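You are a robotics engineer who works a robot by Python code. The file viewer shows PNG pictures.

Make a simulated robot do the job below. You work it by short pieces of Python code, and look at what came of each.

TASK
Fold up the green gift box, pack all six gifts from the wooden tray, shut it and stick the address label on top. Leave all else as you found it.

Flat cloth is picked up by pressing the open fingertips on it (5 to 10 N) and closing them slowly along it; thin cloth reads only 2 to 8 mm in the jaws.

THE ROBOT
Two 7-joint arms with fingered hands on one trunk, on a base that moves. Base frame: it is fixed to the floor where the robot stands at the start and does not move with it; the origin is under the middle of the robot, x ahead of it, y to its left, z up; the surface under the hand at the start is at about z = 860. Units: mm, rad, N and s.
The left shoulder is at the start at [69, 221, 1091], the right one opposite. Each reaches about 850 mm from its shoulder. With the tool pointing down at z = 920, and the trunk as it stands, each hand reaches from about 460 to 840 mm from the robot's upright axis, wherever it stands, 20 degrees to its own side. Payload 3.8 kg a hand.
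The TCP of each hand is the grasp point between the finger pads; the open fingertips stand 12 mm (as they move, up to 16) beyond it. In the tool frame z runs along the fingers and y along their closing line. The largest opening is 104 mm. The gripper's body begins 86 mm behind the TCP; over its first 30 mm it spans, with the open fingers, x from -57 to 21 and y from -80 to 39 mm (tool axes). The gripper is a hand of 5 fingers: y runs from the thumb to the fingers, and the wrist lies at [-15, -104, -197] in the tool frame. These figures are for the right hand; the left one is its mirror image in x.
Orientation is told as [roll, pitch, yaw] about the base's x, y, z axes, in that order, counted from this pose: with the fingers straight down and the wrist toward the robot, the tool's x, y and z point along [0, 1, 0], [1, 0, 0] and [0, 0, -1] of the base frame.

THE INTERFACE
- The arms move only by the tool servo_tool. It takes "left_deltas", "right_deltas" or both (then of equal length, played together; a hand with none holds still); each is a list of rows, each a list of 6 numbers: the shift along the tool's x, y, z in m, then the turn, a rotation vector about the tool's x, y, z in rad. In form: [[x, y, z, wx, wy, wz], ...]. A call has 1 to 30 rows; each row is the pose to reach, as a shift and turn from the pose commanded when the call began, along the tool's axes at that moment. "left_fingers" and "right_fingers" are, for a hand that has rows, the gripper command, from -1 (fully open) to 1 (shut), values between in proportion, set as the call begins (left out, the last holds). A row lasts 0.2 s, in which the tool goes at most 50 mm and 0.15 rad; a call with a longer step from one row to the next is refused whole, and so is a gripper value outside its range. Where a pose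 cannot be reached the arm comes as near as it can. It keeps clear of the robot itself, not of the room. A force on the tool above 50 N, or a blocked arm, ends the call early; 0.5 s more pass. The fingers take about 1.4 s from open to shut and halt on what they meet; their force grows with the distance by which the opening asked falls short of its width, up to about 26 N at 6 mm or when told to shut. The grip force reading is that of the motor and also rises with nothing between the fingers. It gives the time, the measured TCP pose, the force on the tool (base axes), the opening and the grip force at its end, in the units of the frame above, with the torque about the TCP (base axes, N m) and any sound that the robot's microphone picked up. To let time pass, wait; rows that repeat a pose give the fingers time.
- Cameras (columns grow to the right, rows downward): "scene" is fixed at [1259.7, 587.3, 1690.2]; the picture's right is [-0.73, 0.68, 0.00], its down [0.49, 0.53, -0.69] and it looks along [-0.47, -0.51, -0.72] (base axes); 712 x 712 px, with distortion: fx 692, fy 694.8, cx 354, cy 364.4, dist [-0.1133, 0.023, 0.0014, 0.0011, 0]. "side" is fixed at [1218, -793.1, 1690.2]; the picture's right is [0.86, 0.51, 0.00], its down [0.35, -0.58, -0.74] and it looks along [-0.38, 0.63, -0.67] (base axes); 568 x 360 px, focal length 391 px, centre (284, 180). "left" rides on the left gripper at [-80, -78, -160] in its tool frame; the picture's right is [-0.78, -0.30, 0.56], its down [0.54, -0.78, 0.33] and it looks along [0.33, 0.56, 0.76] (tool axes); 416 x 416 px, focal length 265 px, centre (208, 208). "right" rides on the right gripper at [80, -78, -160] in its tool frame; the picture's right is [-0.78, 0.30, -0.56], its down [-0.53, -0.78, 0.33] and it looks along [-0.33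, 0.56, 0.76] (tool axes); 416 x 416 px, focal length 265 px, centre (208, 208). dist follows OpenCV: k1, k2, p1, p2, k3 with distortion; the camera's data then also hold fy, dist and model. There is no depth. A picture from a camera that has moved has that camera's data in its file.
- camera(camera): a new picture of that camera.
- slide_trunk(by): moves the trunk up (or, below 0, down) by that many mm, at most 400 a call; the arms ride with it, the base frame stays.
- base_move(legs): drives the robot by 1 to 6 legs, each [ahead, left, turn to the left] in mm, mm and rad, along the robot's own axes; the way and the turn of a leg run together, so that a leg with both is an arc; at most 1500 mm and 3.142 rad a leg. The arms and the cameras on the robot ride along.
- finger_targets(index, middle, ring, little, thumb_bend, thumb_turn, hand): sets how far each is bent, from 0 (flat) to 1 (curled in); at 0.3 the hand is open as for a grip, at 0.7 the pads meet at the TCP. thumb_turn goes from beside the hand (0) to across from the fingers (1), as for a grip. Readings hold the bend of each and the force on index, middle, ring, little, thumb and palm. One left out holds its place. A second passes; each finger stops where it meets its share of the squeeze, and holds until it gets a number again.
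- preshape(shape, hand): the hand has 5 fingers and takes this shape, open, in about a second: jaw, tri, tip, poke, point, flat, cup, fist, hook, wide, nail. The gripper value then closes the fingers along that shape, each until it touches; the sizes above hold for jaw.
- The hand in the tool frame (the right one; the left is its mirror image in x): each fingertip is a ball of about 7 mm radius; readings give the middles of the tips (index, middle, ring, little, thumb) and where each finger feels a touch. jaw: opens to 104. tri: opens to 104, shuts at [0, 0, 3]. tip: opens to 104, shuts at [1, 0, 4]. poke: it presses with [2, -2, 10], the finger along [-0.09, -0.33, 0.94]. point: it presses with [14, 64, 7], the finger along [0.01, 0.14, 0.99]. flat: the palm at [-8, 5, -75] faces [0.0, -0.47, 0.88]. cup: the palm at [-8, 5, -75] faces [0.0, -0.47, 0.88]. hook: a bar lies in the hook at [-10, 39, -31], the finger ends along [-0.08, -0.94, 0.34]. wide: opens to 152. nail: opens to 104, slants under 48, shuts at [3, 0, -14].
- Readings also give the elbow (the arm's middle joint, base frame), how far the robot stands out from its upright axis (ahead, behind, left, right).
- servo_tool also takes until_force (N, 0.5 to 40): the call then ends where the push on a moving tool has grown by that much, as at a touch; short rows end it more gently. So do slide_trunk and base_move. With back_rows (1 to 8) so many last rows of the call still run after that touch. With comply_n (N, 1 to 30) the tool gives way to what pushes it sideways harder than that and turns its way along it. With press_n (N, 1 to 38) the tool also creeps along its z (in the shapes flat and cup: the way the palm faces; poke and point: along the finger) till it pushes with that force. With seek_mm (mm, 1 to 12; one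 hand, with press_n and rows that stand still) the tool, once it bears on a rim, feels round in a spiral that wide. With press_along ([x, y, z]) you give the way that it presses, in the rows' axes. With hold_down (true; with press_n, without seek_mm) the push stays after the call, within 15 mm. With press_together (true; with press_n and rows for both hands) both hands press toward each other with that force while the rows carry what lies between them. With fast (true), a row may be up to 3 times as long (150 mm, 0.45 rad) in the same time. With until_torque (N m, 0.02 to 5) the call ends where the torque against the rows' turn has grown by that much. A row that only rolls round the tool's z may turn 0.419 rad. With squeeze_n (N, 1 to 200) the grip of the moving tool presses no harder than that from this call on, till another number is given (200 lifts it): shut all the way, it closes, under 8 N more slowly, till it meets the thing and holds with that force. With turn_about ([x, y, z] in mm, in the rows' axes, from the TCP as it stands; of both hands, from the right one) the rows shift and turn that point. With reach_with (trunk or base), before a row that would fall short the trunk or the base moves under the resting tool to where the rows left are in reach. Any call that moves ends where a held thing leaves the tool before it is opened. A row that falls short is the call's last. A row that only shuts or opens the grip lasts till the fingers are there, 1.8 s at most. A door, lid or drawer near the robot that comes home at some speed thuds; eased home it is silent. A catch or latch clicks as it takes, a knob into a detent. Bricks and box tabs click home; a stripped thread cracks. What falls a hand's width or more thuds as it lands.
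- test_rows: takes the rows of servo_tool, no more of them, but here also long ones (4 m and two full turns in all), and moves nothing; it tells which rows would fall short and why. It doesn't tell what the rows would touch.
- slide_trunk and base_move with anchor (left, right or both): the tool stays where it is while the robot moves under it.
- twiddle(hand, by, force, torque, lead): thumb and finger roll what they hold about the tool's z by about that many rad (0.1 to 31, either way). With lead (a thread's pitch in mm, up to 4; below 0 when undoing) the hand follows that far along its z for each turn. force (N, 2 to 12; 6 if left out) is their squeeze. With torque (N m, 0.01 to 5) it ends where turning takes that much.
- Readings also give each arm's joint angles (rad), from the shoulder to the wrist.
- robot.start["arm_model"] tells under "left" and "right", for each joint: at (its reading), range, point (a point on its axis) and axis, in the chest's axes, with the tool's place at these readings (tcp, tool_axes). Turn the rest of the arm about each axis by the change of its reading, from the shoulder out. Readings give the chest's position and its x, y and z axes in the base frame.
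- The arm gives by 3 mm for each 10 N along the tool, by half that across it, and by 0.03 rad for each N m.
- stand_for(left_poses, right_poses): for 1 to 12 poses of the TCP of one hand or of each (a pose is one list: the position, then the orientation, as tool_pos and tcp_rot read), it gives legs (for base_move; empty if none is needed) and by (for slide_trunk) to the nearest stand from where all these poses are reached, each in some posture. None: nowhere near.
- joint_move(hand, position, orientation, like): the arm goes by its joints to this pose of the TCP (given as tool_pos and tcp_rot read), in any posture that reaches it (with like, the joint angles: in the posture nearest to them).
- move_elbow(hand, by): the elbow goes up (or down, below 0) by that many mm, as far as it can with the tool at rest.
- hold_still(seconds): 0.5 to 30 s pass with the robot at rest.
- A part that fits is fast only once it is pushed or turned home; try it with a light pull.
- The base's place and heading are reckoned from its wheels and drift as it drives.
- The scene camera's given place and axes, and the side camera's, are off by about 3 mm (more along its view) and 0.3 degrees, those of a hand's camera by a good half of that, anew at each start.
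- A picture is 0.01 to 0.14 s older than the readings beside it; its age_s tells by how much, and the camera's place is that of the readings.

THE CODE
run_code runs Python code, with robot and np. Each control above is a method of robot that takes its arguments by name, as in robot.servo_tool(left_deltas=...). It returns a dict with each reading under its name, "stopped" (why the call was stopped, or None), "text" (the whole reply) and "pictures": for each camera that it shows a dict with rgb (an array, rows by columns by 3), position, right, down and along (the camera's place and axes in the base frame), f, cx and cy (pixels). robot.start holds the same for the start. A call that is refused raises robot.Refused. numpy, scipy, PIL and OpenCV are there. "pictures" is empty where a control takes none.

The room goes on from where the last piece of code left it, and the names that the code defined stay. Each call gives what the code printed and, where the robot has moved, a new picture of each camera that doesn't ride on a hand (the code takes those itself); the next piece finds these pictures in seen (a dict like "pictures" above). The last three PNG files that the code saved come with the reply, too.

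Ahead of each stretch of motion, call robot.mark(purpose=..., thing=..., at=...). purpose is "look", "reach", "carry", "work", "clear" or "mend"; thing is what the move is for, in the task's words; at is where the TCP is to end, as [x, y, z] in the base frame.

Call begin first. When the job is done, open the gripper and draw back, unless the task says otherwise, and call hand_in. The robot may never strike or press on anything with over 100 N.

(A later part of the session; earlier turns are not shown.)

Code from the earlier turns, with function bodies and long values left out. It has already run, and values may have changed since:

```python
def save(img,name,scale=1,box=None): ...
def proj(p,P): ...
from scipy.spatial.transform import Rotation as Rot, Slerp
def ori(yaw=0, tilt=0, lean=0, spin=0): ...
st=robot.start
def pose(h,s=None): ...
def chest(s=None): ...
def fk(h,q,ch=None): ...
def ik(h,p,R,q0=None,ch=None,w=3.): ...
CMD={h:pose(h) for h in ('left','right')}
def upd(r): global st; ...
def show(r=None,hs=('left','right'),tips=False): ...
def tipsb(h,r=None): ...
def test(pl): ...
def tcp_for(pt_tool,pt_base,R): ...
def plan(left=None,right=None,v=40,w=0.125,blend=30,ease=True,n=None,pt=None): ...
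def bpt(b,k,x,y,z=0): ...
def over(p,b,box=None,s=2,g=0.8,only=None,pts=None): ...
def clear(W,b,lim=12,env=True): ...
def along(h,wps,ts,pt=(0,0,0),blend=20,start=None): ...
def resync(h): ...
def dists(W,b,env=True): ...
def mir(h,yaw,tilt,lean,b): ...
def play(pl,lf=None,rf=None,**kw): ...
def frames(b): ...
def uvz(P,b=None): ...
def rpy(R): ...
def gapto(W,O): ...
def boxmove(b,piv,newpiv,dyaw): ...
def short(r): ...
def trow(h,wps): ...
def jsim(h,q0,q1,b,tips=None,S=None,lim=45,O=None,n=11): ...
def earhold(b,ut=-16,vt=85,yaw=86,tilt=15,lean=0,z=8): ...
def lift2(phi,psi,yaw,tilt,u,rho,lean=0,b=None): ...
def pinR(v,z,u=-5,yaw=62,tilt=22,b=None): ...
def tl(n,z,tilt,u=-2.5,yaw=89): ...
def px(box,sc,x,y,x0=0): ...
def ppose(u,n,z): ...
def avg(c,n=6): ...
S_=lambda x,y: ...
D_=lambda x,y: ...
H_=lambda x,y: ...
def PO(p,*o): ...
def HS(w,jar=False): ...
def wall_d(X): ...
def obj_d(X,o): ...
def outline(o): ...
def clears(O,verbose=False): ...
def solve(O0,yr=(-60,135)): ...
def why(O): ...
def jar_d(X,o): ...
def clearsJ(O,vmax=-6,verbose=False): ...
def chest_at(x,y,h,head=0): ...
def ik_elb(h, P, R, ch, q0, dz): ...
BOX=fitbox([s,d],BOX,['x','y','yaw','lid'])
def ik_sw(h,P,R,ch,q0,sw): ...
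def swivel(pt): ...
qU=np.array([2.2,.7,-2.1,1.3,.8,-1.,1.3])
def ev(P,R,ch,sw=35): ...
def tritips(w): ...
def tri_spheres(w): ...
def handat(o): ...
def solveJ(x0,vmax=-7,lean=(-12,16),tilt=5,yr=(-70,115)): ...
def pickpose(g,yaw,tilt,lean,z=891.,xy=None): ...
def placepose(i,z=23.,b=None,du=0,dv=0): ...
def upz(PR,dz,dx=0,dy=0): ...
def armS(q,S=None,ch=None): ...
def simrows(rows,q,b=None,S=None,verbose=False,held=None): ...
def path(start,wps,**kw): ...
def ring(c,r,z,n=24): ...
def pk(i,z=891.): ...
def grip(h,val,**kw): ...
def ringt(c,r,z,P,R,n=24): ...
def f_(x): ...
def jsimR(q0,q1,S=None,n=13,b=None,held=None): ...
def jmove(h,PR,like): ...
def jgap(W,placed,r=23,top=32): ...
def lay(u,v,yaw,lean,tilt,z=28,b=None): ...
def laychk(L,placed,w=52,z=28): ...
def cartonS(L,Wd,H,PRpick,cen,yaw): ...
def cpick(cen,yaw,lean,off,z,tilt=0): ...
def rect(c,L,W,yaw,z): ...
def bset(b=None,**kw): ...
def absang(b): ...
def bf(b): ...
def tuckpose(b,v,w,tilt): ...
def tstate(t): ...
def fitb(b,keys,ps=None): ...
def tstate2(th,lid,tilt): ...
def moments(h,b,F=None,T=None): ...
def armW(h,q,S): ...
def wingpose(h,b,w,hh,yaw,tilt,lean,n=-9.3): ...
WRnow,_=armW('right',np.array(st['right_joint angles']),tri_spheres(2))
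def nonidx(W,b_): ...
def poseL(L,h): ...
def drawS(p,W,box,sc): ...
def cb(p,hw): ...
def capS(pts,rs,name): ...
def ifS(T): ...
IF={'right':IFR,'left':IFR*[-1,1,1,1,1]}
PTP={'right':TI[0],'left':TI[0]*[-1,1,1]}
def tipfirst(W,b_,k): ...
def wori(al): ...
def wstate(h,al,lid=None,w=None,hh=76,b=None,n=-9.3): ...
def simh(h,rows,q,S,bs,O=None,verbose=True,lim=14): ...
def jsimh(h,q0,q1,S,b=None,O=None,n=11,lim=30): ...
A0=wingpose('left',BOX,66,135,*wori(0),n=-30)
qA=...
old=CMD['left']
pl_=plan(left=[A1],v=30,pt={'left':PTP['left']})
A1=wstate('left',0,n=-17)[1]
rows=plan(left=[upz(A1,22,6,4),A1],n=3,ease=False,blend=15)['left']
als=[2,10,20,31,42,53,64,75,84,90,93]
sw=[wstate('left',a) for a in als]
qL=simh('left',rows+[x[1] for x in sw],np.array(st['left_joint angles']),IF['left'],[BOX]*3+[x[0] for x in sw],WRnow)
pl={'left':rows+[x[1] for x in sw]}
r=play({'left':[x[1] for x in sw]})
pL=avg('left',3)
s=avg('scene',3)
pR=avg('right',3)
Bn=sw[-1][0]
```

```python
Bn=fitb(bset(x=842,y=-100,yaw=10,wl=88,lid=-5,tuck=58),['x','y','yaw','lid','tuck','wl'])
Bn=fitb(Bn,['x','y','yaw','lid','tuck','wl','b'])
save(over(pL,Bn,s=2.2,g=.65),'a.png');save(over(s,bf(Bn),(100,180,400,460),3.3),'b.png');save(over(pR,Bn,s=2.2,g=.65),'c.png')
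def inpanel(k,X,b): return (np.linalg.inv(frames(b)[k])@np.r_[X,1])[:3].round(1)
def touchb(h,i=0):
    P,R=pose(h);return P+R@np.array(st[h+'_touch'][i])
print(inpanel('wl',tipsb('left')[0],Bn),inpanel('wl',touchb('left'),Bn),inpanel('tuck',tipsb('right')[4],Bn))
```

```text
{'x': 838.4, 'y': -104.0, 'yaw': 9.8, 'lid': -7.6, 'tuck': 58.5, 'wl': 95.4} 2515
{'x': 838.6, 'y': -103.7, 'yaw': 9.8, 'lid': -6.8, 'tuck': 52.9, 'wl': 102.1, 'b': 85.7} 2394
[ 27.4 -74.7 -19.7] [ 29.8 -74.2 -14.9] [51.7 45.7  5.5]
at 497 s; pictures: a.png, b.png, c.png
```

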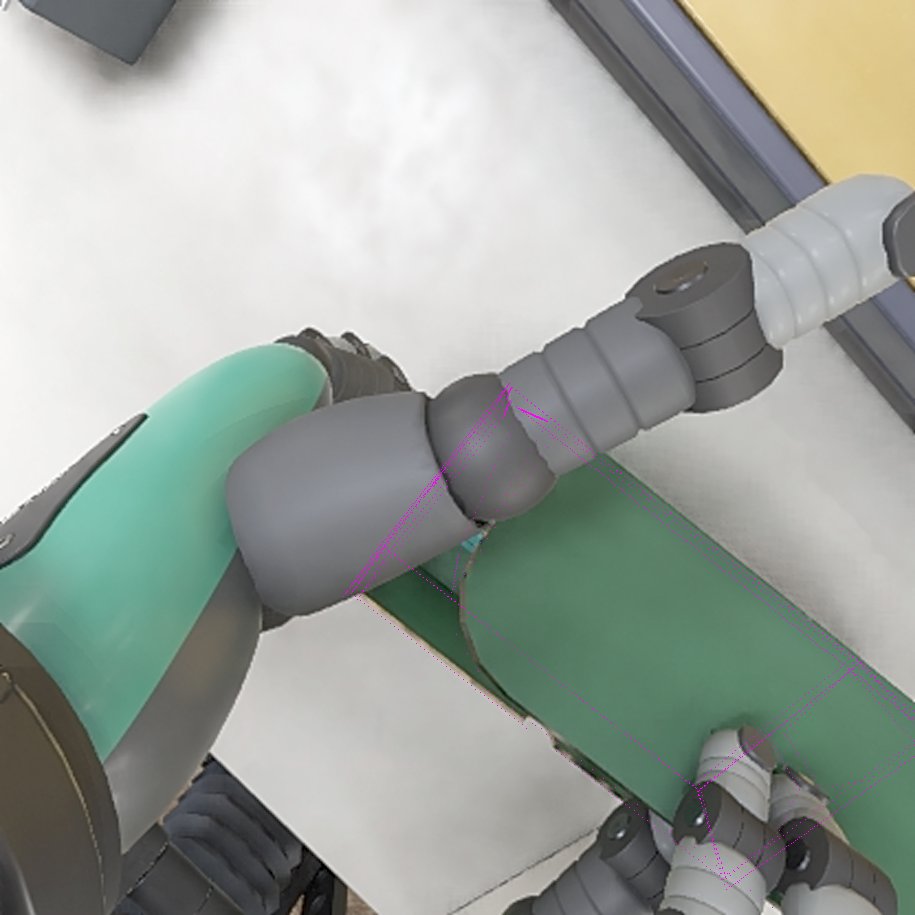

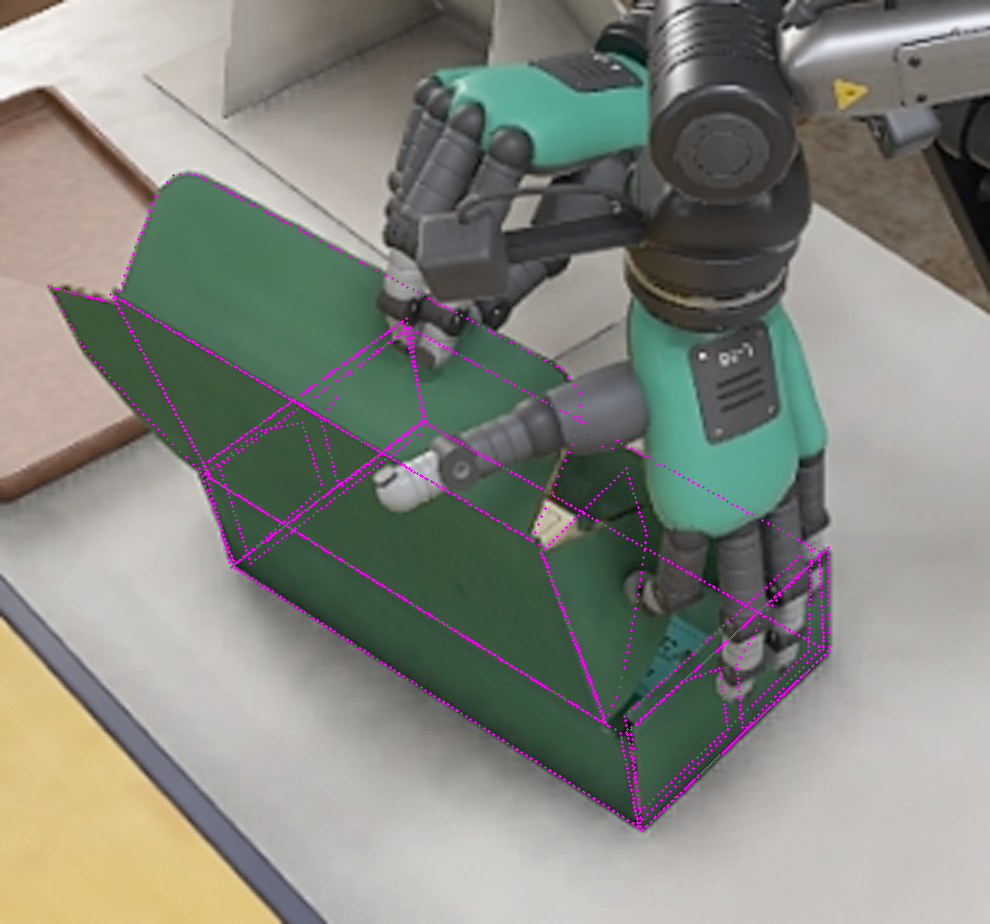

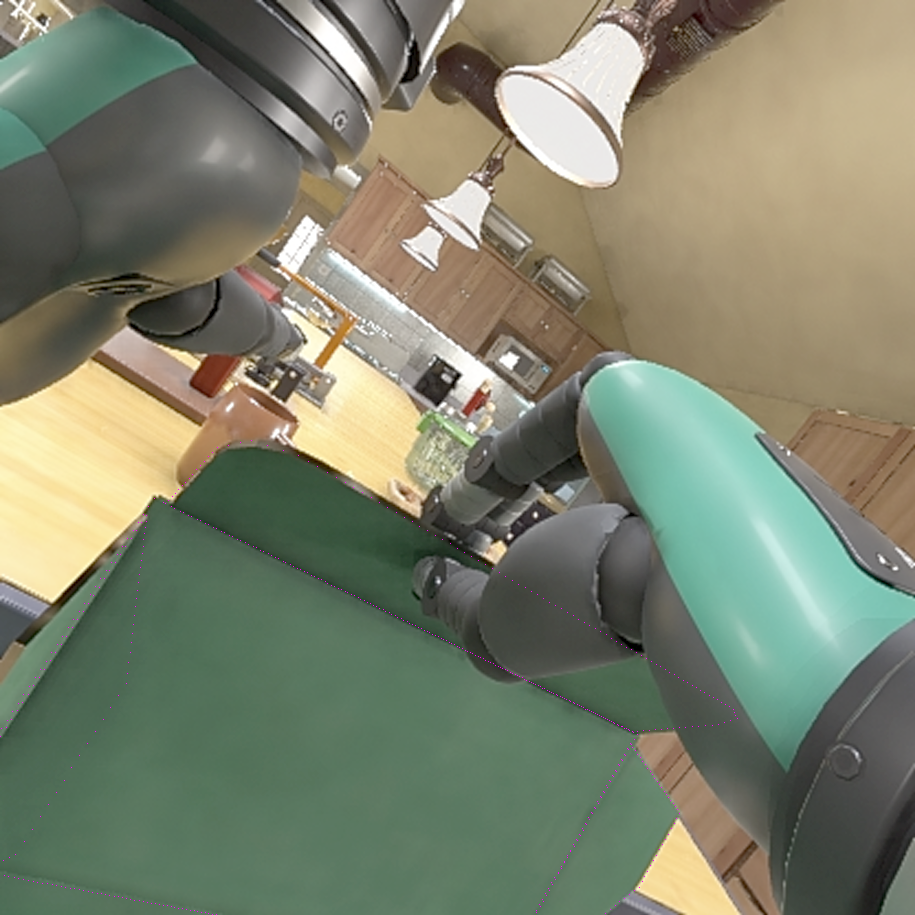

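```python
BOX=dict(Bn,b=86,lid=-7.1)
for a in(70,75,80,85):
    b_=bset(wl=a);print(a,inpanel('wl',tipsb('left')[0],b_),inpanel('wl',touchb('left'),b_),((proj(pR,bpt(b_,'wl',63,-104)[None])[0]+.5)*2.2).round(),((proj(pR,bpt(b_,'wl',32,-115.3)[None])[0]+.5)*2.2).round(),((proj(s,bpt(bf(b_),'wl',32,-115.3,-3)[None])[0]-[100,180]+.5)*3.3).round())
BOX['wl']=76
save(over(pR,BOX,(0,200,140,416),5,g=.65),'a.png');save(over(s,bf(BOX),(240,310,360,440),7),'b.png')
print(uvz(tipsb('left')[0]),moments('right',BOX))
```

```text
70 [ 33.4 -74.7  -2.2] [ 32.8 -74.3   3.1] [-29. 626.] [ 75. 561.] [621. 534.]
75 [ 33.  -74.7  -5.1] [ 32.9 -74.3   0.3] [ -5. 638.] [ 85. 566.] [618. 529.]
80 [ 32.5 -74.7  -8. ] [ 32.8 -74.3  -2.6] [ 19. 649.] [ 94. 571.] [614. 525.]
85 [ 31.6 -74.7 -10.8] [ 32.5 -74.3  -5.5] [ 44. 660.] [104. 575.] [610. 521.]
[[ 58.8 142.  150. ]] {'lid': -0.28, 'tuck': 0.029}
at 497 s; pictures: a.png, b.png
```

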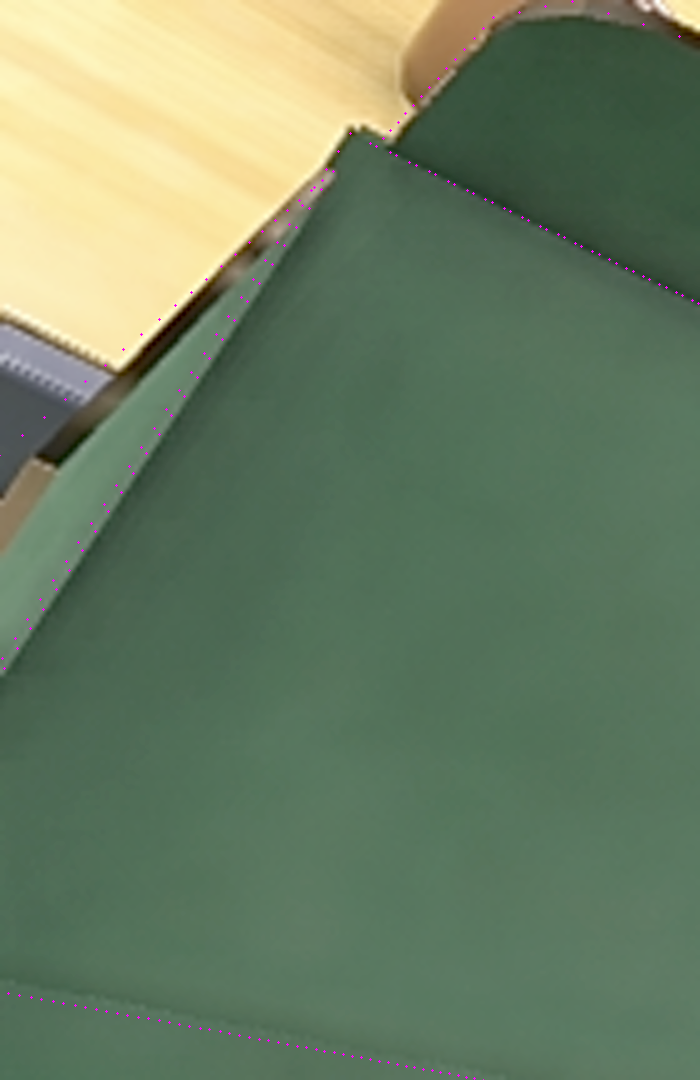

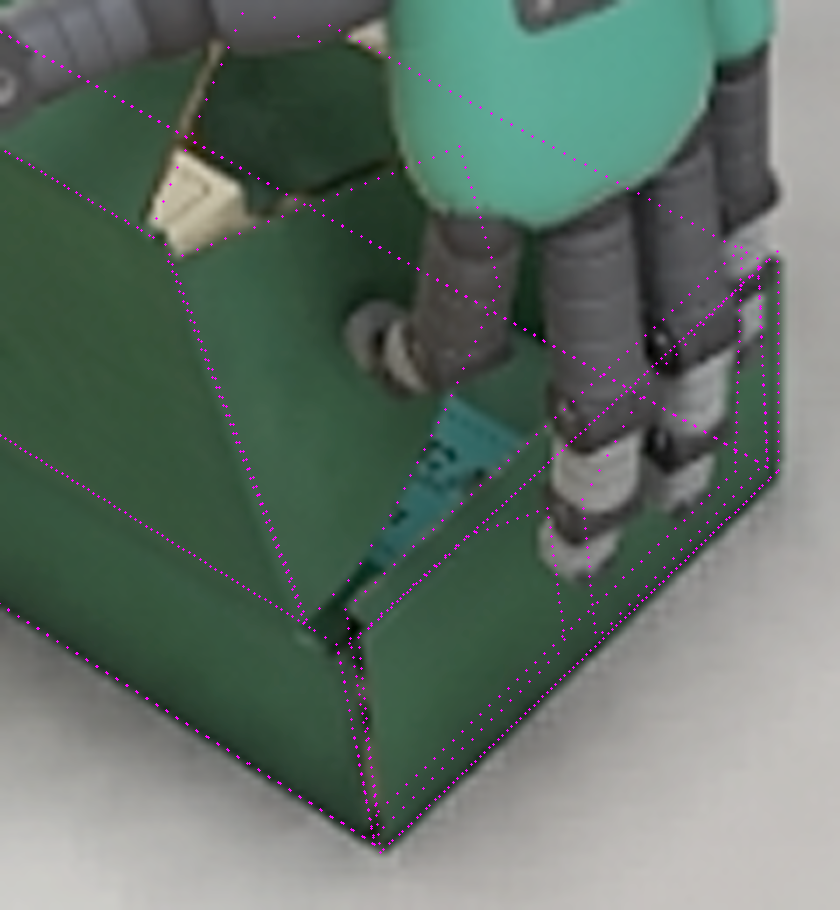

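```python
BOX['wl']=82
def wpinch(b,w=48,hh=88,lean=28,lead=0,n=-1.5,tilt=0):
    # hand turns with the right wing
    F=frames(b)['wr'];Rw=F[:3,:3];b0=dict(b,b=90,lid=0,wr=0,yaw=0);R00=frames(b0)['wr'][:3,:3]
    Rrel=R00.T@ori(-lead,tilt,lean);R=Rw@Rrel
    return tcp_for([0,-1.5,3.4],bpt(b,'wr',w,hh,n),R),R
WLnow,_=armW('left',np.array(st['left_joint angles']),IF['left'])
for lean in(20,30):
  print('lean',lean)
  q=ik_sw('right',*wpinch(bset(lid=-3),lean=lean),chest(),qU,15)[0]
  for al,lid,lead in[(0,-3,0),(25,-3,8),(50,-3,14),(75,-3,15),(92,-3,15),(92,15,15),(92,28,15),(92,37,15),(92,44,15)]:
    b_=bset(wr=al,lid=lid,wl=92);PR=wpinch(b_,lean=lean,lead=lead);q,e,a,m=ik('right',*PR,q);W,pt=armS(q,tri_spheres(2))
    PL_=wingpose('left',b_,35,75,*wori(93));WL_=armW('left',ik('left',*PL_)[0],IF['left'])[0]
    print(al,lid,PR[0].round(),'e %.1f m %.2f'%(e,m),q.round(2),round(np.linalg.norm(pt[5]-pt[1])),'easel',round(dists(W,b_)['easel'].min()),'gap',round(gapto(W,WL_)),clear(W,b_,16))
```

```text
lean 20
0 -3 [ 959. -263. 1024.] e 0.0 m 0.66 [ 1.46  0.55 -1.88  1.07  1.82 -0.6   0.38] 564 easel 134 gap 269 thumb-wr:-2 mid-wr:1 idx-wr:2
25 -3 [ 938. -264. 1027.] e 0.0 m 0.58 [ 1.54  0.6  -1.95  1.43  1.   -0.83  1.68] 508 easel 126 gap 225 thumb-wr:-2 mid-wr:0 idx-wr:3
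50 -3 [ 918. -255. 1029.] e 0.0 m 0.58 [ 1.54  0.44 -1.95  1.44  0.93 -1.28  2.27] 506 easel 117 gap 187 thumb-wr:-3 mid-wr:-1 idx-wr:4
75 -3 [ 904. -239. 1030.] e 0.0 m 0.38 [ 1.48  0.22 -1.91  1.22  1.05 -1.6   2.58] 543 easel 129 gap 134 thumb-wr:-3 mid-wr:-2 idx-wr:4 thumb-tuck:4
92 -3 [ 899. -225. 1030.] e 0.0 m 0.22 [ 1.43  0.03 -1.86  0.92  1.12 -1.75  2.71] 582 easel 128 gap 96 thumb-tuck:-4 thumb-wr:-3 mid-wr:-2 idx-wr:4 palm-tuck:14
92 15 [ 872. -230. 1014.] e 0.0 m 0.00 [ 1.12  0.26 -1.52  1.38  0.52 -1.87  2.97] 516 easel 57 gap 109 thumb-tuck:-4 thumb-wr:-3 mid-wr:-2 idx-wr:4 palm-tuck:14
92 28 [ 856. -232.  997.] e 0.0 m 0.00 [ 0.77  0.3  -1.27  1.53  0.01 -1.87  2.97] 488 easel 3 gap 129 thumb-tuck:-4 thumb-wr:-3 mid-wr:-2 fore-easel:3 idx-wr:4 palm-tuck:14
92 37 [ 847. -234.  983.] e 0.0 m 0.00 [ 0.54  0.28 -1.12  1.57 -0.33 -1.77  2.97] 481 easel 8 gap 146 thumb-tuck:-4 thumb-wr:-3 mid-wr:-2 idx-wr:4 fore-easel:8 palm-tuck:14
92 44 [ 842. -235.  972.] e 0.0 m 0.00 [ 0.34  0.22 -0.96  1.56 -0.62 -1.63  2.97] 483 easel 17 gap 160 thumb-tuck:-4 thumb-wr:-3 mid-wr:-2 idx-wr:4 lit-front:14 palm-tuck:14 lit-sr:15 lit-ir:16
lean 30
0 -3 [ 959. -264. 1024.] e 0.0 m 0.68 [ 1.41  0.57 -1.86  1.    2.15 -0.57  0.14] 572 easel 121 gap 297 thumb-wr:-2 mid-wr:1 idx-wr:2
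25 -3 [ 937. -264. 1026.] e 0.0 m 0.53 [ 1.54  0.68 -2.    1.49  0.92 -0.65  1.84] 496 easel 107 gap 253 thumb-wr:-2 mid-wr:0 idx-wr:3
50 -3 [ 918. -255. 1029.] e 0.0 m 0.50 [ 1.53  0.53 -1.97  1.57  0.76 -1.2   2.47] 481 easel 91 gap 201 thumb-wr:-3 mid-wr:-1 idx-wr:3
75 -3 [ 904. -239. 1030.] e 0.0 m 0.20 [ 1.46  0.29 -1.9   1.38  0.88 -1.58  2.77] 517 easel 107 gap 142 thumb-wr:-3 mid-wr:-1 idx-wr:3
92 -3 [ 899. -225. 1030.] e 0.0 m 0.07 [ 1.4   0.1  -1.85  1.1   0.96 -1.76  2.91] 560 easel 112 gap 91 thumb-wr:-3 mid-wr:-1 idx-wr:3 thumb-tuck:10
92 15 [ 871. -230. 1014.] e 0.0 m 0.00 [ 0.92  0.26 -1.36  1.44  0.16 -1.91  2.97] 506 easel 21 gap 114 thumb-wr:-3 mid-wr:-1 idx-wr:3 thumb-tuck:10
92 28 [ 855. -232.  997.] e 0.0 m 0.00 [ 0.59  0.25 -1.14  1.53 -0.34 -1.82  2.97] 489 easel 9 gap 138 thumb-wr:-3 mid-wr:-1 idx-wr:3 fore-easel:9 thumb-tuck:10
92 37 [ 847. -234.  983.] e 0.0 m 0.00 [ 0.33  0.17 -0.93  1.53 -0.73 -1.63  2.97] 490 easel 23 gap 157 thumb-wr:-3 mid-wr:-1 idx-wr:3 thumb-tuck:10
92 44 [ 842. -235.  971.] e 0.0 m 0.00 [ 0.06 -0.05 -0.62  1.48 -1.16 -1.32  2.97] 498 easel 43 gap 168 thumb-wr:-3 mid-wr:-1 idx-wr:3 lit-front:4 lit-ir:7 lit-sr:7 ring-sr:10 thumb-tuck:10 lit-or:13
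at 497 s; pictures: none, as the robot has not moved
```

```python
print(resync('left'),resync('right'))
RLw=CMD['left'][1]
def ltip(u,v,z,R=None,b=None):
    R=RLw if R is None else R;return tcp_for(PTP['left'],bpt(b or BOX,'base',u,v,z),R),R
RS=mir('left',-85,-33,5,BOX)
LS=ltip(-38,139.5+3+6.5+1.5,57,RS)
wpL=[ltip(64,160,150),ltip(58,188,140),ltip(-20,178,85,RS),ltip(-38,165,60,RS),LS]
curR=CMD['right'];wpR=[upz(curR,0,-12*np.cos(.17),-12*np.sin(.17))]
pl=plan(left=wpL,right=wpR,v=32,blend=14)
n_=len(pl['left']);pl['right']=[(curR[0]+(wpR[0][0]-curR[0])*min(1,(i+1)/3),curR[1]) for i in range(n_)]
bs=[bset(wl=max(48,82-14*(i+1)),lid=-3) for i in range(n_)]
WRnow,_=armW('right',np.array(st['right_joint angles']),tri_spheres(2))
qL=simh('left',pl['left'],np.array(st['left_joint angles']),IF['left'],bs,WRnow)
WLs,_=armW('left',qL,IF['left'])
B2=bset(wl=48,lid=-3)
c2=pl['right'][-1];RT=(c2[0]-c2[1][:,2]*35+[0,-25,45],ori(2,30,0))
qR=simh('right',path(c2,[(c2[0]-c2[1][:,2]*30,c2[1]),RT],blend=15),np.array(st['right_joint angles']),tri_spheres(25),B2,WLs)
W,_=armW('right',qR,IF['right']);print(gapto(W,WLs),clear(W,B2,30))
A0R=wingpose('right',B2,66,135,*wori(0),n=-30)
qAR,e=ik_sw('right',*A0R,chest(),np.array([1.5,.75,-1.8,1.3,1.4,-1.1,1.3]),22);print(qAR.round(2),e)
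jsimh('right',qR,qAR,IF['right'],B2,WLs)
sw=[wstate('right',a,b=B2) for a in [0,20,45,70,90]]
simh('right',[x[1] for x in sw],qAR,IF['right'],[x[0] for x in sw],WLs);
```

```text
[-0.4 -0.5 -0.3] [-0.2  0.2 -1.7]
   [ 866.   30. 1042.] e 0.0 m 0.68 [ 1.36  0.76 -1.58  1.42  1.5  -1.29  2.12] rch 509 easel 338 gap 74 idx-wl:3
   [ 861.   55. 1036.] e 0.0 m 0.70 [ 1.35  0.82 -1.58  1.44  1.5  -1.28  2.08] rch 506 easel 356 gap 98 
   [ 842.   60. 1019.] e 0.0 m 0.72 [ 1.33  0.87 -1.61  1.54  1.44 -1.25  2.19] rch 487 easel 344 gap 79 idx-wl:10
   [ 819.   51. 1000.] e 0.0 m 0.59 [ 1.3   0.88 -1.65  1.65  1.33 -1.25  2.38] rch 465 easel 315 gap 45 
   [797.  42. 981.] e 0.0 m 0.41 [ 1.28  0.88 -1.69  1.74  1.23 -1.26  2.56] rch 447 easel 286 gap 10 
   [779.  30. 960.] e 0.0 m 0.29 [ 1.24  0.85 -1.72  1.78  1.15 -1.26  2.68] rch 438 easel 259 gap -19 thumb-wl:-7
   [772.  16. 946.] e 0.0 m 0.24 [ 1.22  0.82 -1.73  1.77  1.12 -1.25  2.73] rch 439 easel 241 gap -37 thumb-wl:5 idx-ol:12 idx-fl:13
   [773.   7. 944.] e 0.0 m 0.23 [ 1.22  0.79 -1.73  1.75  1.12 -1.25  2.74] rch 443 easel 233 gap -40 idx-ol:3 idx-fl:5 idx-il:12 idx-sl:12 thumb-wl:12
   [ 872.  -50. 1114.] e 0.0 m 0.50 [ 1.33  0.2  -1.92  1.68 -0.24 -1.48  1.92] rch 458 easel 74 gap -22 mid-tuck:7 idx-tuck:10 thumb-tuck:14
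   [ 862.  -57. 1134.] e 0.0 m 0.48 [ 1.37  0.25 -1.86  1.79 -0.12 -1.49  1.85] rch 436 easel 97 gap -10 
   [ 860.  -67. 1152.] e 0.0 m 0.50 [ 1.42  0.3  -1.78  1.84  0.06 -1.48  1.75] rch 424 easel 125 gap 13 
   [ 859.  -74. 1165.] e 0.0 m 0.51 [ 1.45  0.32 -1.72  1.86  0.19 -1.47  1.69] rch 419 easel 145 gap 35 
   [ 859.  -76. 1170.] e 0.0 m 0.51 [ 1.46  0.33 -1.69  1.86  0.24 -1.47  1.66] rch 418 easel 153 gap 45 
31.047590653384333 
[ 1.64  0.37 -1.99  0.87  1.87 -1.04  0.73] 2.376840142631329e-05
   [ 859.  -76. 1170.] [  0. -30.   2.] elb [ 634. -422. 1333.] gap 31 
   [ 873. -105. 1135.] [ -6. -22.   2.] elb [ 634. -424. 1337.] gap 20 
   [ 883. -134. 1106.] [ -9. -13.   1.] elb [ 634. -425. 1341.] gap 20 idx-tuck:12
   [ 889. -161. 1083.] [-11.  -5.  -1.] elb [ 634. -426. 1345.] gap 46 idx-tuck:-6 idx-lid:14 thumb-tuck:23
   [ 893. -185. 1066.] [-12.   2.  -3.] elb [ 634. -427. 1350.] gap 71 idx-tuck:-8 idx-lid:2 thumb-tuck:4 palm-tuck:25 lit-tuck:26 mid-lid:26 mid-tuck:26 ring-tuck:29 mid-wr:30
   [ 897. -207. 1055.] [-11.   9.  -5.] elb [ 634. -429. 1354.] gap 98 idx-tuck:-9 idx-lid:-4 thumb-tuck:-2 idx-wr:7 palm-tuck:20 mid-lid:23 mid-tuck:24 mid-wr:25 ring-tuck:25
   [ 902. -224. 1050.] [-9. 14. -7.] elb [ 634. -430. 1358.] gap 126 idx-wr:-8 idx-lid:-6 idx-tuck:-3 thumb-tuck:6 palm-tuck:22 lit-wr:25 mid-tuck:27 mid-wr:27 ring-wr:27
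   [ 910. -239. 1050.] [-6. 19. -9.] elb [ 633. -431. 1362.] gap 154 idx-wr:-8 idx-lid:13 idx-tuck:17 thumb-tuck:17 lit-wr:28
   [ 922. -252. 1056.] [ -1.  22. -10.] elb [ 633. -433. 1367.] gap 181 idx-wr:-6 idx-lid:30
   [ 938. -263. 1067.] [  5.  24. -10.] elb [ 633. -434. 1371.] gap 210 idx-wr:7
   [ 958. -275. 1083.] [ 11.  25. -11.] elb [ 632. -436. 1375.] gap 245 
   [ 928. -268. 1027.] e 0.0 m 0.49 [ 1.59  0.43 -2.05  1.03  1.8  -0.91  0.85] rch 568 easel 167 gap 221 idx-wr:0
   [ 912. -264. 1032.] e 0.0 m 0.45 [ 1.63  0.44 -2.08  1.11  1.81 -0.97  1.1 ] rch 559 easel 172 gap 230 idx-wr:0
   [ 895. -251. 1038.] e 0.0 m 0.43 [ 1.67  0.46 -2.1   1.18  1.85 -1.01  1.38] rch 549 easel 176 gap 240 idx-wr:0
   [ 884. -230. 1042.] e 0.0 m 0.42 [ 1.69  0.44 -2.12  1.21  1.89 -1.05  1.66] rch 543 easel 176 gap 247 idx-wr:0
   [ 881. -212. 1045.] e 0.0 m 0.42 [ 1.69  0.42 -2.11  1.21  1.95 -1.07  1.86] rch 543 easel 166 gap 246 idx-wr:0
at 497 s; pictures: scene, side
```

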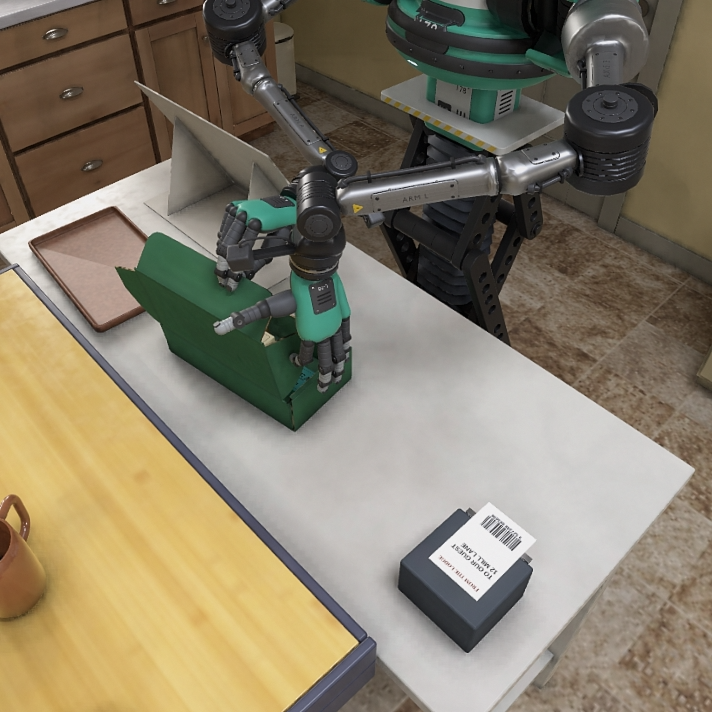

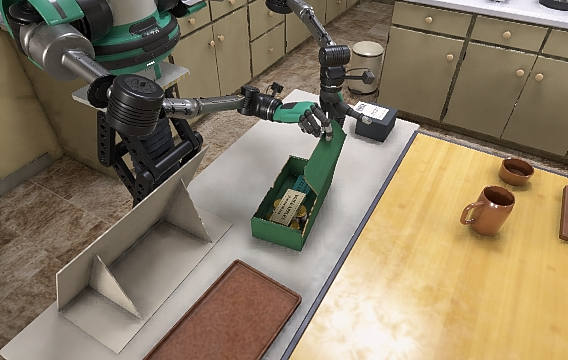

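```python
RS=mir('left',-55,-33,0,BOX)
LS=ltip(-42,139.5+3+6.5+1.5,57,RS)
# call 1: relax
pl1=plan(left=[ltip(64,160,150),ltip(60,183,146)],right=wpR,n=3,blend=10,ease=False)
cL,cR=pl1['left'][-1],pl1['right'][-1]
# call 3: right leaves, left goes down to the wall
RT=(np.array([890,-215,1185.]),ori(2,5,4))
nn=11
ts=(1-np.cos(np.linspace(0,np.pi,nn+1)[1:]))/2*.5+np.linspace(0,1,nn+1)[1:]*.5
rR=along('right',[(cR[0]-cR[1][:,2]*32+[0,-4,4],cR[1]),(np.array([862,-110,1165.]),ori(3,32,0)),RT],ts,start=cR,blend=25)
tl=np.clip((np.arange(1,nn+1)-3)/(nn-3),0,1);tl=(1-np.cos(np.pi*tl))/2*.5+tl*.5
rL=along('left',[ltip(15,192,120),ltip(-35,175,72,RS),ltip(-42,158,58,RS)],tl,start=cL,blend=20)
qL=np.array(st['left_joint angles']);qR=np.array(st['right_joint angles'])
for a,b_ in zip(rL,rR):
    qL,e1,_,m1=ik('left',*a,qL);qR,e2,_,m2=ik('right',*b_,qR);W1,_=armW('left',qL,IF['left']);W2,_=armW('right',qR,tri_spheres(25))
    print(a[0].round(),b_[0].round(),round(e1+e2,1),round(m1,2),round(m2,2),'gap',round(gapto(W1,W2)),'easel',round(dists(W2,B2)['easel'].min()),'L',clear(W1,B2,16),'R',clear(W2,B2,16))
print([round(Rot.from_matrix(a[1].T@b_[1]).magnitude(),2) for a,b_ in zip([cR]+rR,rR)],[round(Rot.from_matrix(a[1].T@b_[1]).magnitude(),2) for a,b_ in zip([cL]+rL,rL)])
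W2,_=armW('right',qR,IF['right']);print(gapto(W1,W2),clear(W2,B2,30))
A1R=wstate('right',0,b=B2,n=-20)[1]
qR=simh('right',path(RT,[upz(A0R,35),A0R,A1R],v=40,blend=25),qR,IF['right'],B2,W1)
qR=simh('right',[x[1] for x in sw],qR,IF['right'],[x[0] for x in sw],W1)
simh('left',[LS],qL,IF['left'],B2);
```

```text
[ 859.   62. 1038.] [ 875.  -52. 1112.] 0.0 0.7 0.51 gap 108 easel 72 L  R mid-tuck:8 idx-tuck:11 thumb-tuck:12
[ 859.   62. 1038.] [ 865.  -59. 1127.] 0.0 0.7 0.48 gap 116 easel 84 L  R 
[ 859.   62. 1038.] [ 861.  -74. 1140.] 0.0 0.7 0.5 gap 131 easel 100 L  R 
[ 847.   62. 1031.] [ 862.  -91. 1152.] 0.0 0.72 0.53 gap 129 easel 114 L idx-wl:11 R 
[ 829.   63. 1020.] [ 863. -111. 1163.] 0.0 0.74 0.54 gap 130 easel 129 L idx-wl:13 R 
[ 808.   60. 1006.] [ 868. -132. 1169.] 0.0 0.76 0.53 gap 136 easel 144 L  R 
[794.  54. 993.] [ 874. -153. 1173.] 0.0 0.75 0.54 gap 146 easel 156 L thumb-lid:15 thumb-wl:15 thumb-tuck:16 R 
[780.  48. 980.] [ 879. -173. 1177.] 0.0 0.74 0.57 gap 160 easel 169 L thumb-wl:4 thumb-tuck:10 thumb-lid:12 R 
[768.  42. 968.] [ 883. -190. 1180.] 0.0 0.73 0.61 gap 177 easel 182 L  R 
[758.  31. 954.] [ 887. -205. 1183.] 0.0 0.73 0.65 gap 191 easel 185 L cam-tuck:14 R 
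[755.  20. 945.] [ 890. -215. 1185.] 0.0 0.74 0.69 gap 194 easel 188 L idx-ol:10 cam-tuck:12 idx-fl:12 R 
[0.0, 0.02, 0.07, 0.09, 0.1, 0.1, 0.1, 0.09, 0.08, 0.06, 0.05] [0.0, 0.0, 0.0, 0.0, 0.0, 0.04, 0.09, 0.09, 0.08, 0.06, 0.0]
144.63146429826278 
   [ 896. -220. 1179.] e 0.0 m 0.74 [ 1.57  0.7  -1.57  1.74  0.99 -1.18  1.18] rch 446 easel 199 gap 148 
   [ 908. -231. 1168.] e 0.0 m 0.80 [ 1.55  0.68 -1.55  1.63  1.08 -1.18  1.12] rch 470 easel 194 gap 157 
   [ 921. -243. 1154.] e 0.0 m 0.79 [ 1.53  0.63 -1.53  1.47  1.19 -1.19  1.04] rch 499 easel 186 gap 172 
   [ 935. -255. 1141.] e 0.0 m 0.76 [ 1.5   0.58 -1.51  1.3   1.29 -1.22  0.95] rch 530 easel 178 gap 191 
   [ 948. -267. 1127.] e 0.0 m 0.72 [ 1.48  0.5  -1.48  1.08  1.38 -1.25  0.84] rch 562 easel 169 gap 213 
   [ 957. -275. 1097.] e 0.0 m 0.72 [ 1.43  0.41 -1.47  0.89  1.43 -1.25  0.76] rch 586 easel 153 gap 224 
   [ 950. -272. 1061.] e 0.0 m 0.79 [ 1.38  0.42 -1.49  0.91  1.41 -1.19  0.78] rch 583 easel 137 gap 212 
   [ 942. -268. 1036.] e 0.0 m 0.80 [ 1.34  0.43 -1.5   0.94  1.39 -1.15  0.8 ] rch 580 easel 126 gap 203 idx-wr:13
   [ 939. -266. 1026.] e 0.0 m 0.80 [ 1.32  0.43 -1.51  0.95  1.38 -1.13  0.81] rch 579 easel 121 gap 200 idx-wr:11
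   [ 928. -268. 1027.] e 0.0 m 0.84 [ 1.32  0.48 -1.52  1.03  1.37 -1.14  0.86] rch 568 easel 123 gap 196 idx-wr:0
   [ 912. -264. 1032.] e 0.0 m 0.76 [ 1.33  0.51 -1.52  1.11  1.37 -1.21  1.1 ] rch 559 easel 127 gap 204 idx-wr:0
   [ 895. -251. 1038.] e 0.0 m 0.69 [ 1.33  0.53 -1.51  1.18  1.39 -1.29  1.4 ] rch 549 easel 129 gap 215 idx-wr:0
   [ 884. -230. 1042.] e 0.0 m 0.63 [ 1.33  0.52 -1.5   1.21  1.42 -1.35  1.69] rch 543 easel 128 gap 221 idx-wr:0
   [ 881. -212. 1045.] e 0.0 m 0.61 [ 1.32  0.49 -1.49  1.21  1.45 -1.37  1.9 ] rch 543 easel 125 gap 214 idx-wr:0
   [756.  13. 944.] e 0.0 m 0.73 [ 1.25  0.79 -1.75  1.71  1.21 -1.24  2.14] rch 452 easel 249  idx-ol:2 idx-fl:4 cam-tuck:12 idx-il:12 idx-sl:12
at 497 s; pictures: none, as the robot has not moved
```

```python
RS=mir('left',-55,-40,0,BOX)
rL=along('left',[ltip(12,205,125),ltip(-42,195,78,RS),ltip(-44,162,59,RS)],tl,start=cL,blend=20)
qL=np.array(st['left_joint angles']);qR=np.array(st['right_joint angles']);mn=99
for a,b_ in zip(rL,rR):
    qL,e1,_,m1=ik('left',*a,qL);W1,_=armW('left',qL,IF['left']);D=dists(W1,B2);mn=min(mn,min(v.min() for v in D.values()))
print('L min clearance',mn)
assert mn>7
robot.mark(purpose='clear',thing='left wing and tuck flap of the box lid',at=[float(x) for x in cR[0].round()])
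r=play(pl1);show(r)
r=grip('right',0.5);show(r,('right',))
assert r['right_grip_width']>20
robot.mark(purpose='reach',thing='right wing of the box lid (left finger braces the box)',at=[float(x) for x in A1R[0].round()])
r=play({'left':rL,'right':rR});show(r)
r=upd(robot.finger_targets(index=0.45,middle=0.08,ring=0.05,little=0.1,thumb_bend=0.3,thumb_turn=0.0,hand='right'));print(r['right_bend'],r['right_fingertips'])
pL=avg('left',3);s=avg('scene',3);d=avg('side',3);pR=avg('right',3)
Bn=fitb(bset(wl=48,lid=-3),['x','y','yaw','lid','tuck','wl'])
save(over(pL,Bn,s=2.2,g=.65),'a.png');save(over(s,bf(Bn),(100,180,400,460),3.3),'b.png');save(over(pR,Bn,s=2.2,g=.65),'c.png')
```

```text
L min clearance 6.077845020921025
Traceback (most recent call last):
  File "code401", line 8, in <module>
    assert mn>7
           ^^^^
AssertionError
at 497 s; pictures: none, as the robot has not moved
```

```python
qL=np.array(st['left_joint angles'])
for a in rL:
    qL,e1,_,m1=ik('left',*a,qL);W1,_=armW('left',qL,IF['left']);print(a[0].round(),clear(W1,B2,20))
```

```text
[ 859.   62. 1038.] idx-wl:17
[ 859.   62. 1038.] idx-wl:17
[ 859.   62. 1038.] idx-wl:17
[ 846.   66. 1032.] idx-wl:13
[ 826.   71. 1024.] idx-wl:20
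[ 803.   74. 1012.] 
[785.  69. 998.] 
[768.  64. 984.] thumb-wl:6
[754.  57. 970.] thumb-wl:13
[752.  39. 957.] cam-tuck:20
[754.  26. 950.] cam-tuck:9 idx-ol:14 idx-fl:16 idx-sl:20
at 497 s; pictures: none, as the robot has not moved
```

```python
RS=mir('left',-58,-38,8,BOX)
rL=along('left',[ltip(5,208,128),ltip(-52,200,82,RS),ltip(-46,162,60,RS)],tl,start=cL,blend=20)
qL=np.array(st['left_joint angles']);mn=99
for a in rL:
    qL,e1,_,m1=ik('left',*a,qL);W1,_=armW('left',qL,IF['left']);D=dists(W1,B2);mn=min(mn,min(v.min() for v in D.values()));print(a[0].round(),round(m1,2),clear(W1,B2,20))
assert mn>8
robot.mark(purpose='clear',thing='left wing and tuck flap of the box lid',at=[float(x) for x in cR[0].round()])
r=play(pl1);show(r)
r=grip('right',0.5);show(r,('right',))
assert r['right_grip_width']>20
robot.mark(purpose='reach',thing='right wing of the box lid (left finger braces the box)',at=[float(x) for x in A1R[0].round()])
r=play({'left':rL,'right':rR});show(r)
r=upd(robot.finger_targets(index=0.45,middle=0.08,ring=0.05,little=0.1,thumb_bend=0.3,thumb_turn=0.0,hand='right'));print(r['right_bend'],r['right_fingertips'])
pL=avg('left',3);s=avg('scene',3);d=avg('side',3);pR=avg('right',3)
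Bn=fitb(bset(wl=48,lid=-3),['x','y','yaw','lid','tuck','wl'])
save(over(pL,Bn,s=2.2,g=.65),'a.png');save(over(s,bf(Bn),(100,180,400,460),3.3),'b.png');save(over(pR,Bn,s=2.2,g=.65),'c.png')
```

```text
[ 859.   62. 1038.] 0.7 idx-wl:17
[ 859.   62. 1038.] 0.7 idx-wl:17
[ 859.   62. 1038.] 0.7 idx-wl:17
[ 845.   66. 1033.] 0.71 idx-wl:13
[ 825.   71. 1027.] 0.73 
[ 800.   75. 1018.] 0.76 
[ 777.   72. 1002.] 0.69 
[756.  67. 985.] 0.62 
[741.  56. 968.] 0.58 
[745.  38. 956.] 0.61 
[749.  26. 949.] 0.65 idx-ol:14 idx-fl:16 idx-sl:19
t 498.2 stopped None | sound []
  left pos [860.0, 62.2, 1037.6] rot [-0.077, 0.753, 1.408] F [0.5, 0.5, -0.2] w 134.7 ff [0.0, 0.1, 0.0, 0.0, 0.1, 0.0] q [ 1.36  0.84 -1.6   1.45  1.52 -1.27  2.06] elb [ 560.  285. 1323.]
  right pos [884.6, -50.0, 1103.3] rot [0.004, -0.842, 0.072] F [-1.1, 1.1, 2.7] w 0.1 ff [13.6, 9.7, 0.1, 0.0, 21.2, 0.0] q [ 1.31  0.19 -1.92  1.62 -0.26 -1.44  1.94] elb [ 631. -381. 1287.]
t 499.9 stopped None | sound []
  right pos [885.8, -49.7, 1101.9] rot [0.0, -0.837, 0.069] F [1.1, 0.2, -0.1] w 27.3 ff [0.1, 0.1, 0.1, 0.0, 0.0, 0.0] q [ 1.31  0.19 -1.92  1.62 -0.25 -1.44  1.94] elb [ 631. -381. 1287.]
t 502.7 stopped None | sound []
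  left pos [749.3, 26.4, 949.1] rot [-0.178, 0.657, 1.073] F [-0.3, -0.1, -0.5] w 134.7 ff [0.0, 0.0, 0.0, 0.0, 0.0, 0.1] q [ 1.19  0.96 -1.72  1.83  1.15 -1.06  2.17] elb [ 525.  312. 1297.]
  right pos [889.3, -214.3, 1184.8] rot [0.066, -0.081, 0.026] F [0.5, -0.2, -0.6] w 27.1 ff [0.0, 0.1, 0.0, 0.0, 0.0, 0.0] q [ 1.57  0.71 -1.57  1.8   0.93 -1.2   1.21] elb [ 593. -518. 1372.]
[0.45, 0.27, 0.82, 0.84, 0.29, 0.75] [[6.1, 40.1, 3.8], [-10.3, 63.1, 5.5], [-26.3, -0.2, -31.6], [-38.0, -2.9, -42.1], [36.1, -61.7, -2.5]]
{'x': 839.3, 'y': -103.4, 'yaw': 9.8, 'lid': -2.9, 'tuck': 47.3, 'wl': 51.3} 1685
at 504 s; pictures: scene, side, a.png, b.png, c.png
```

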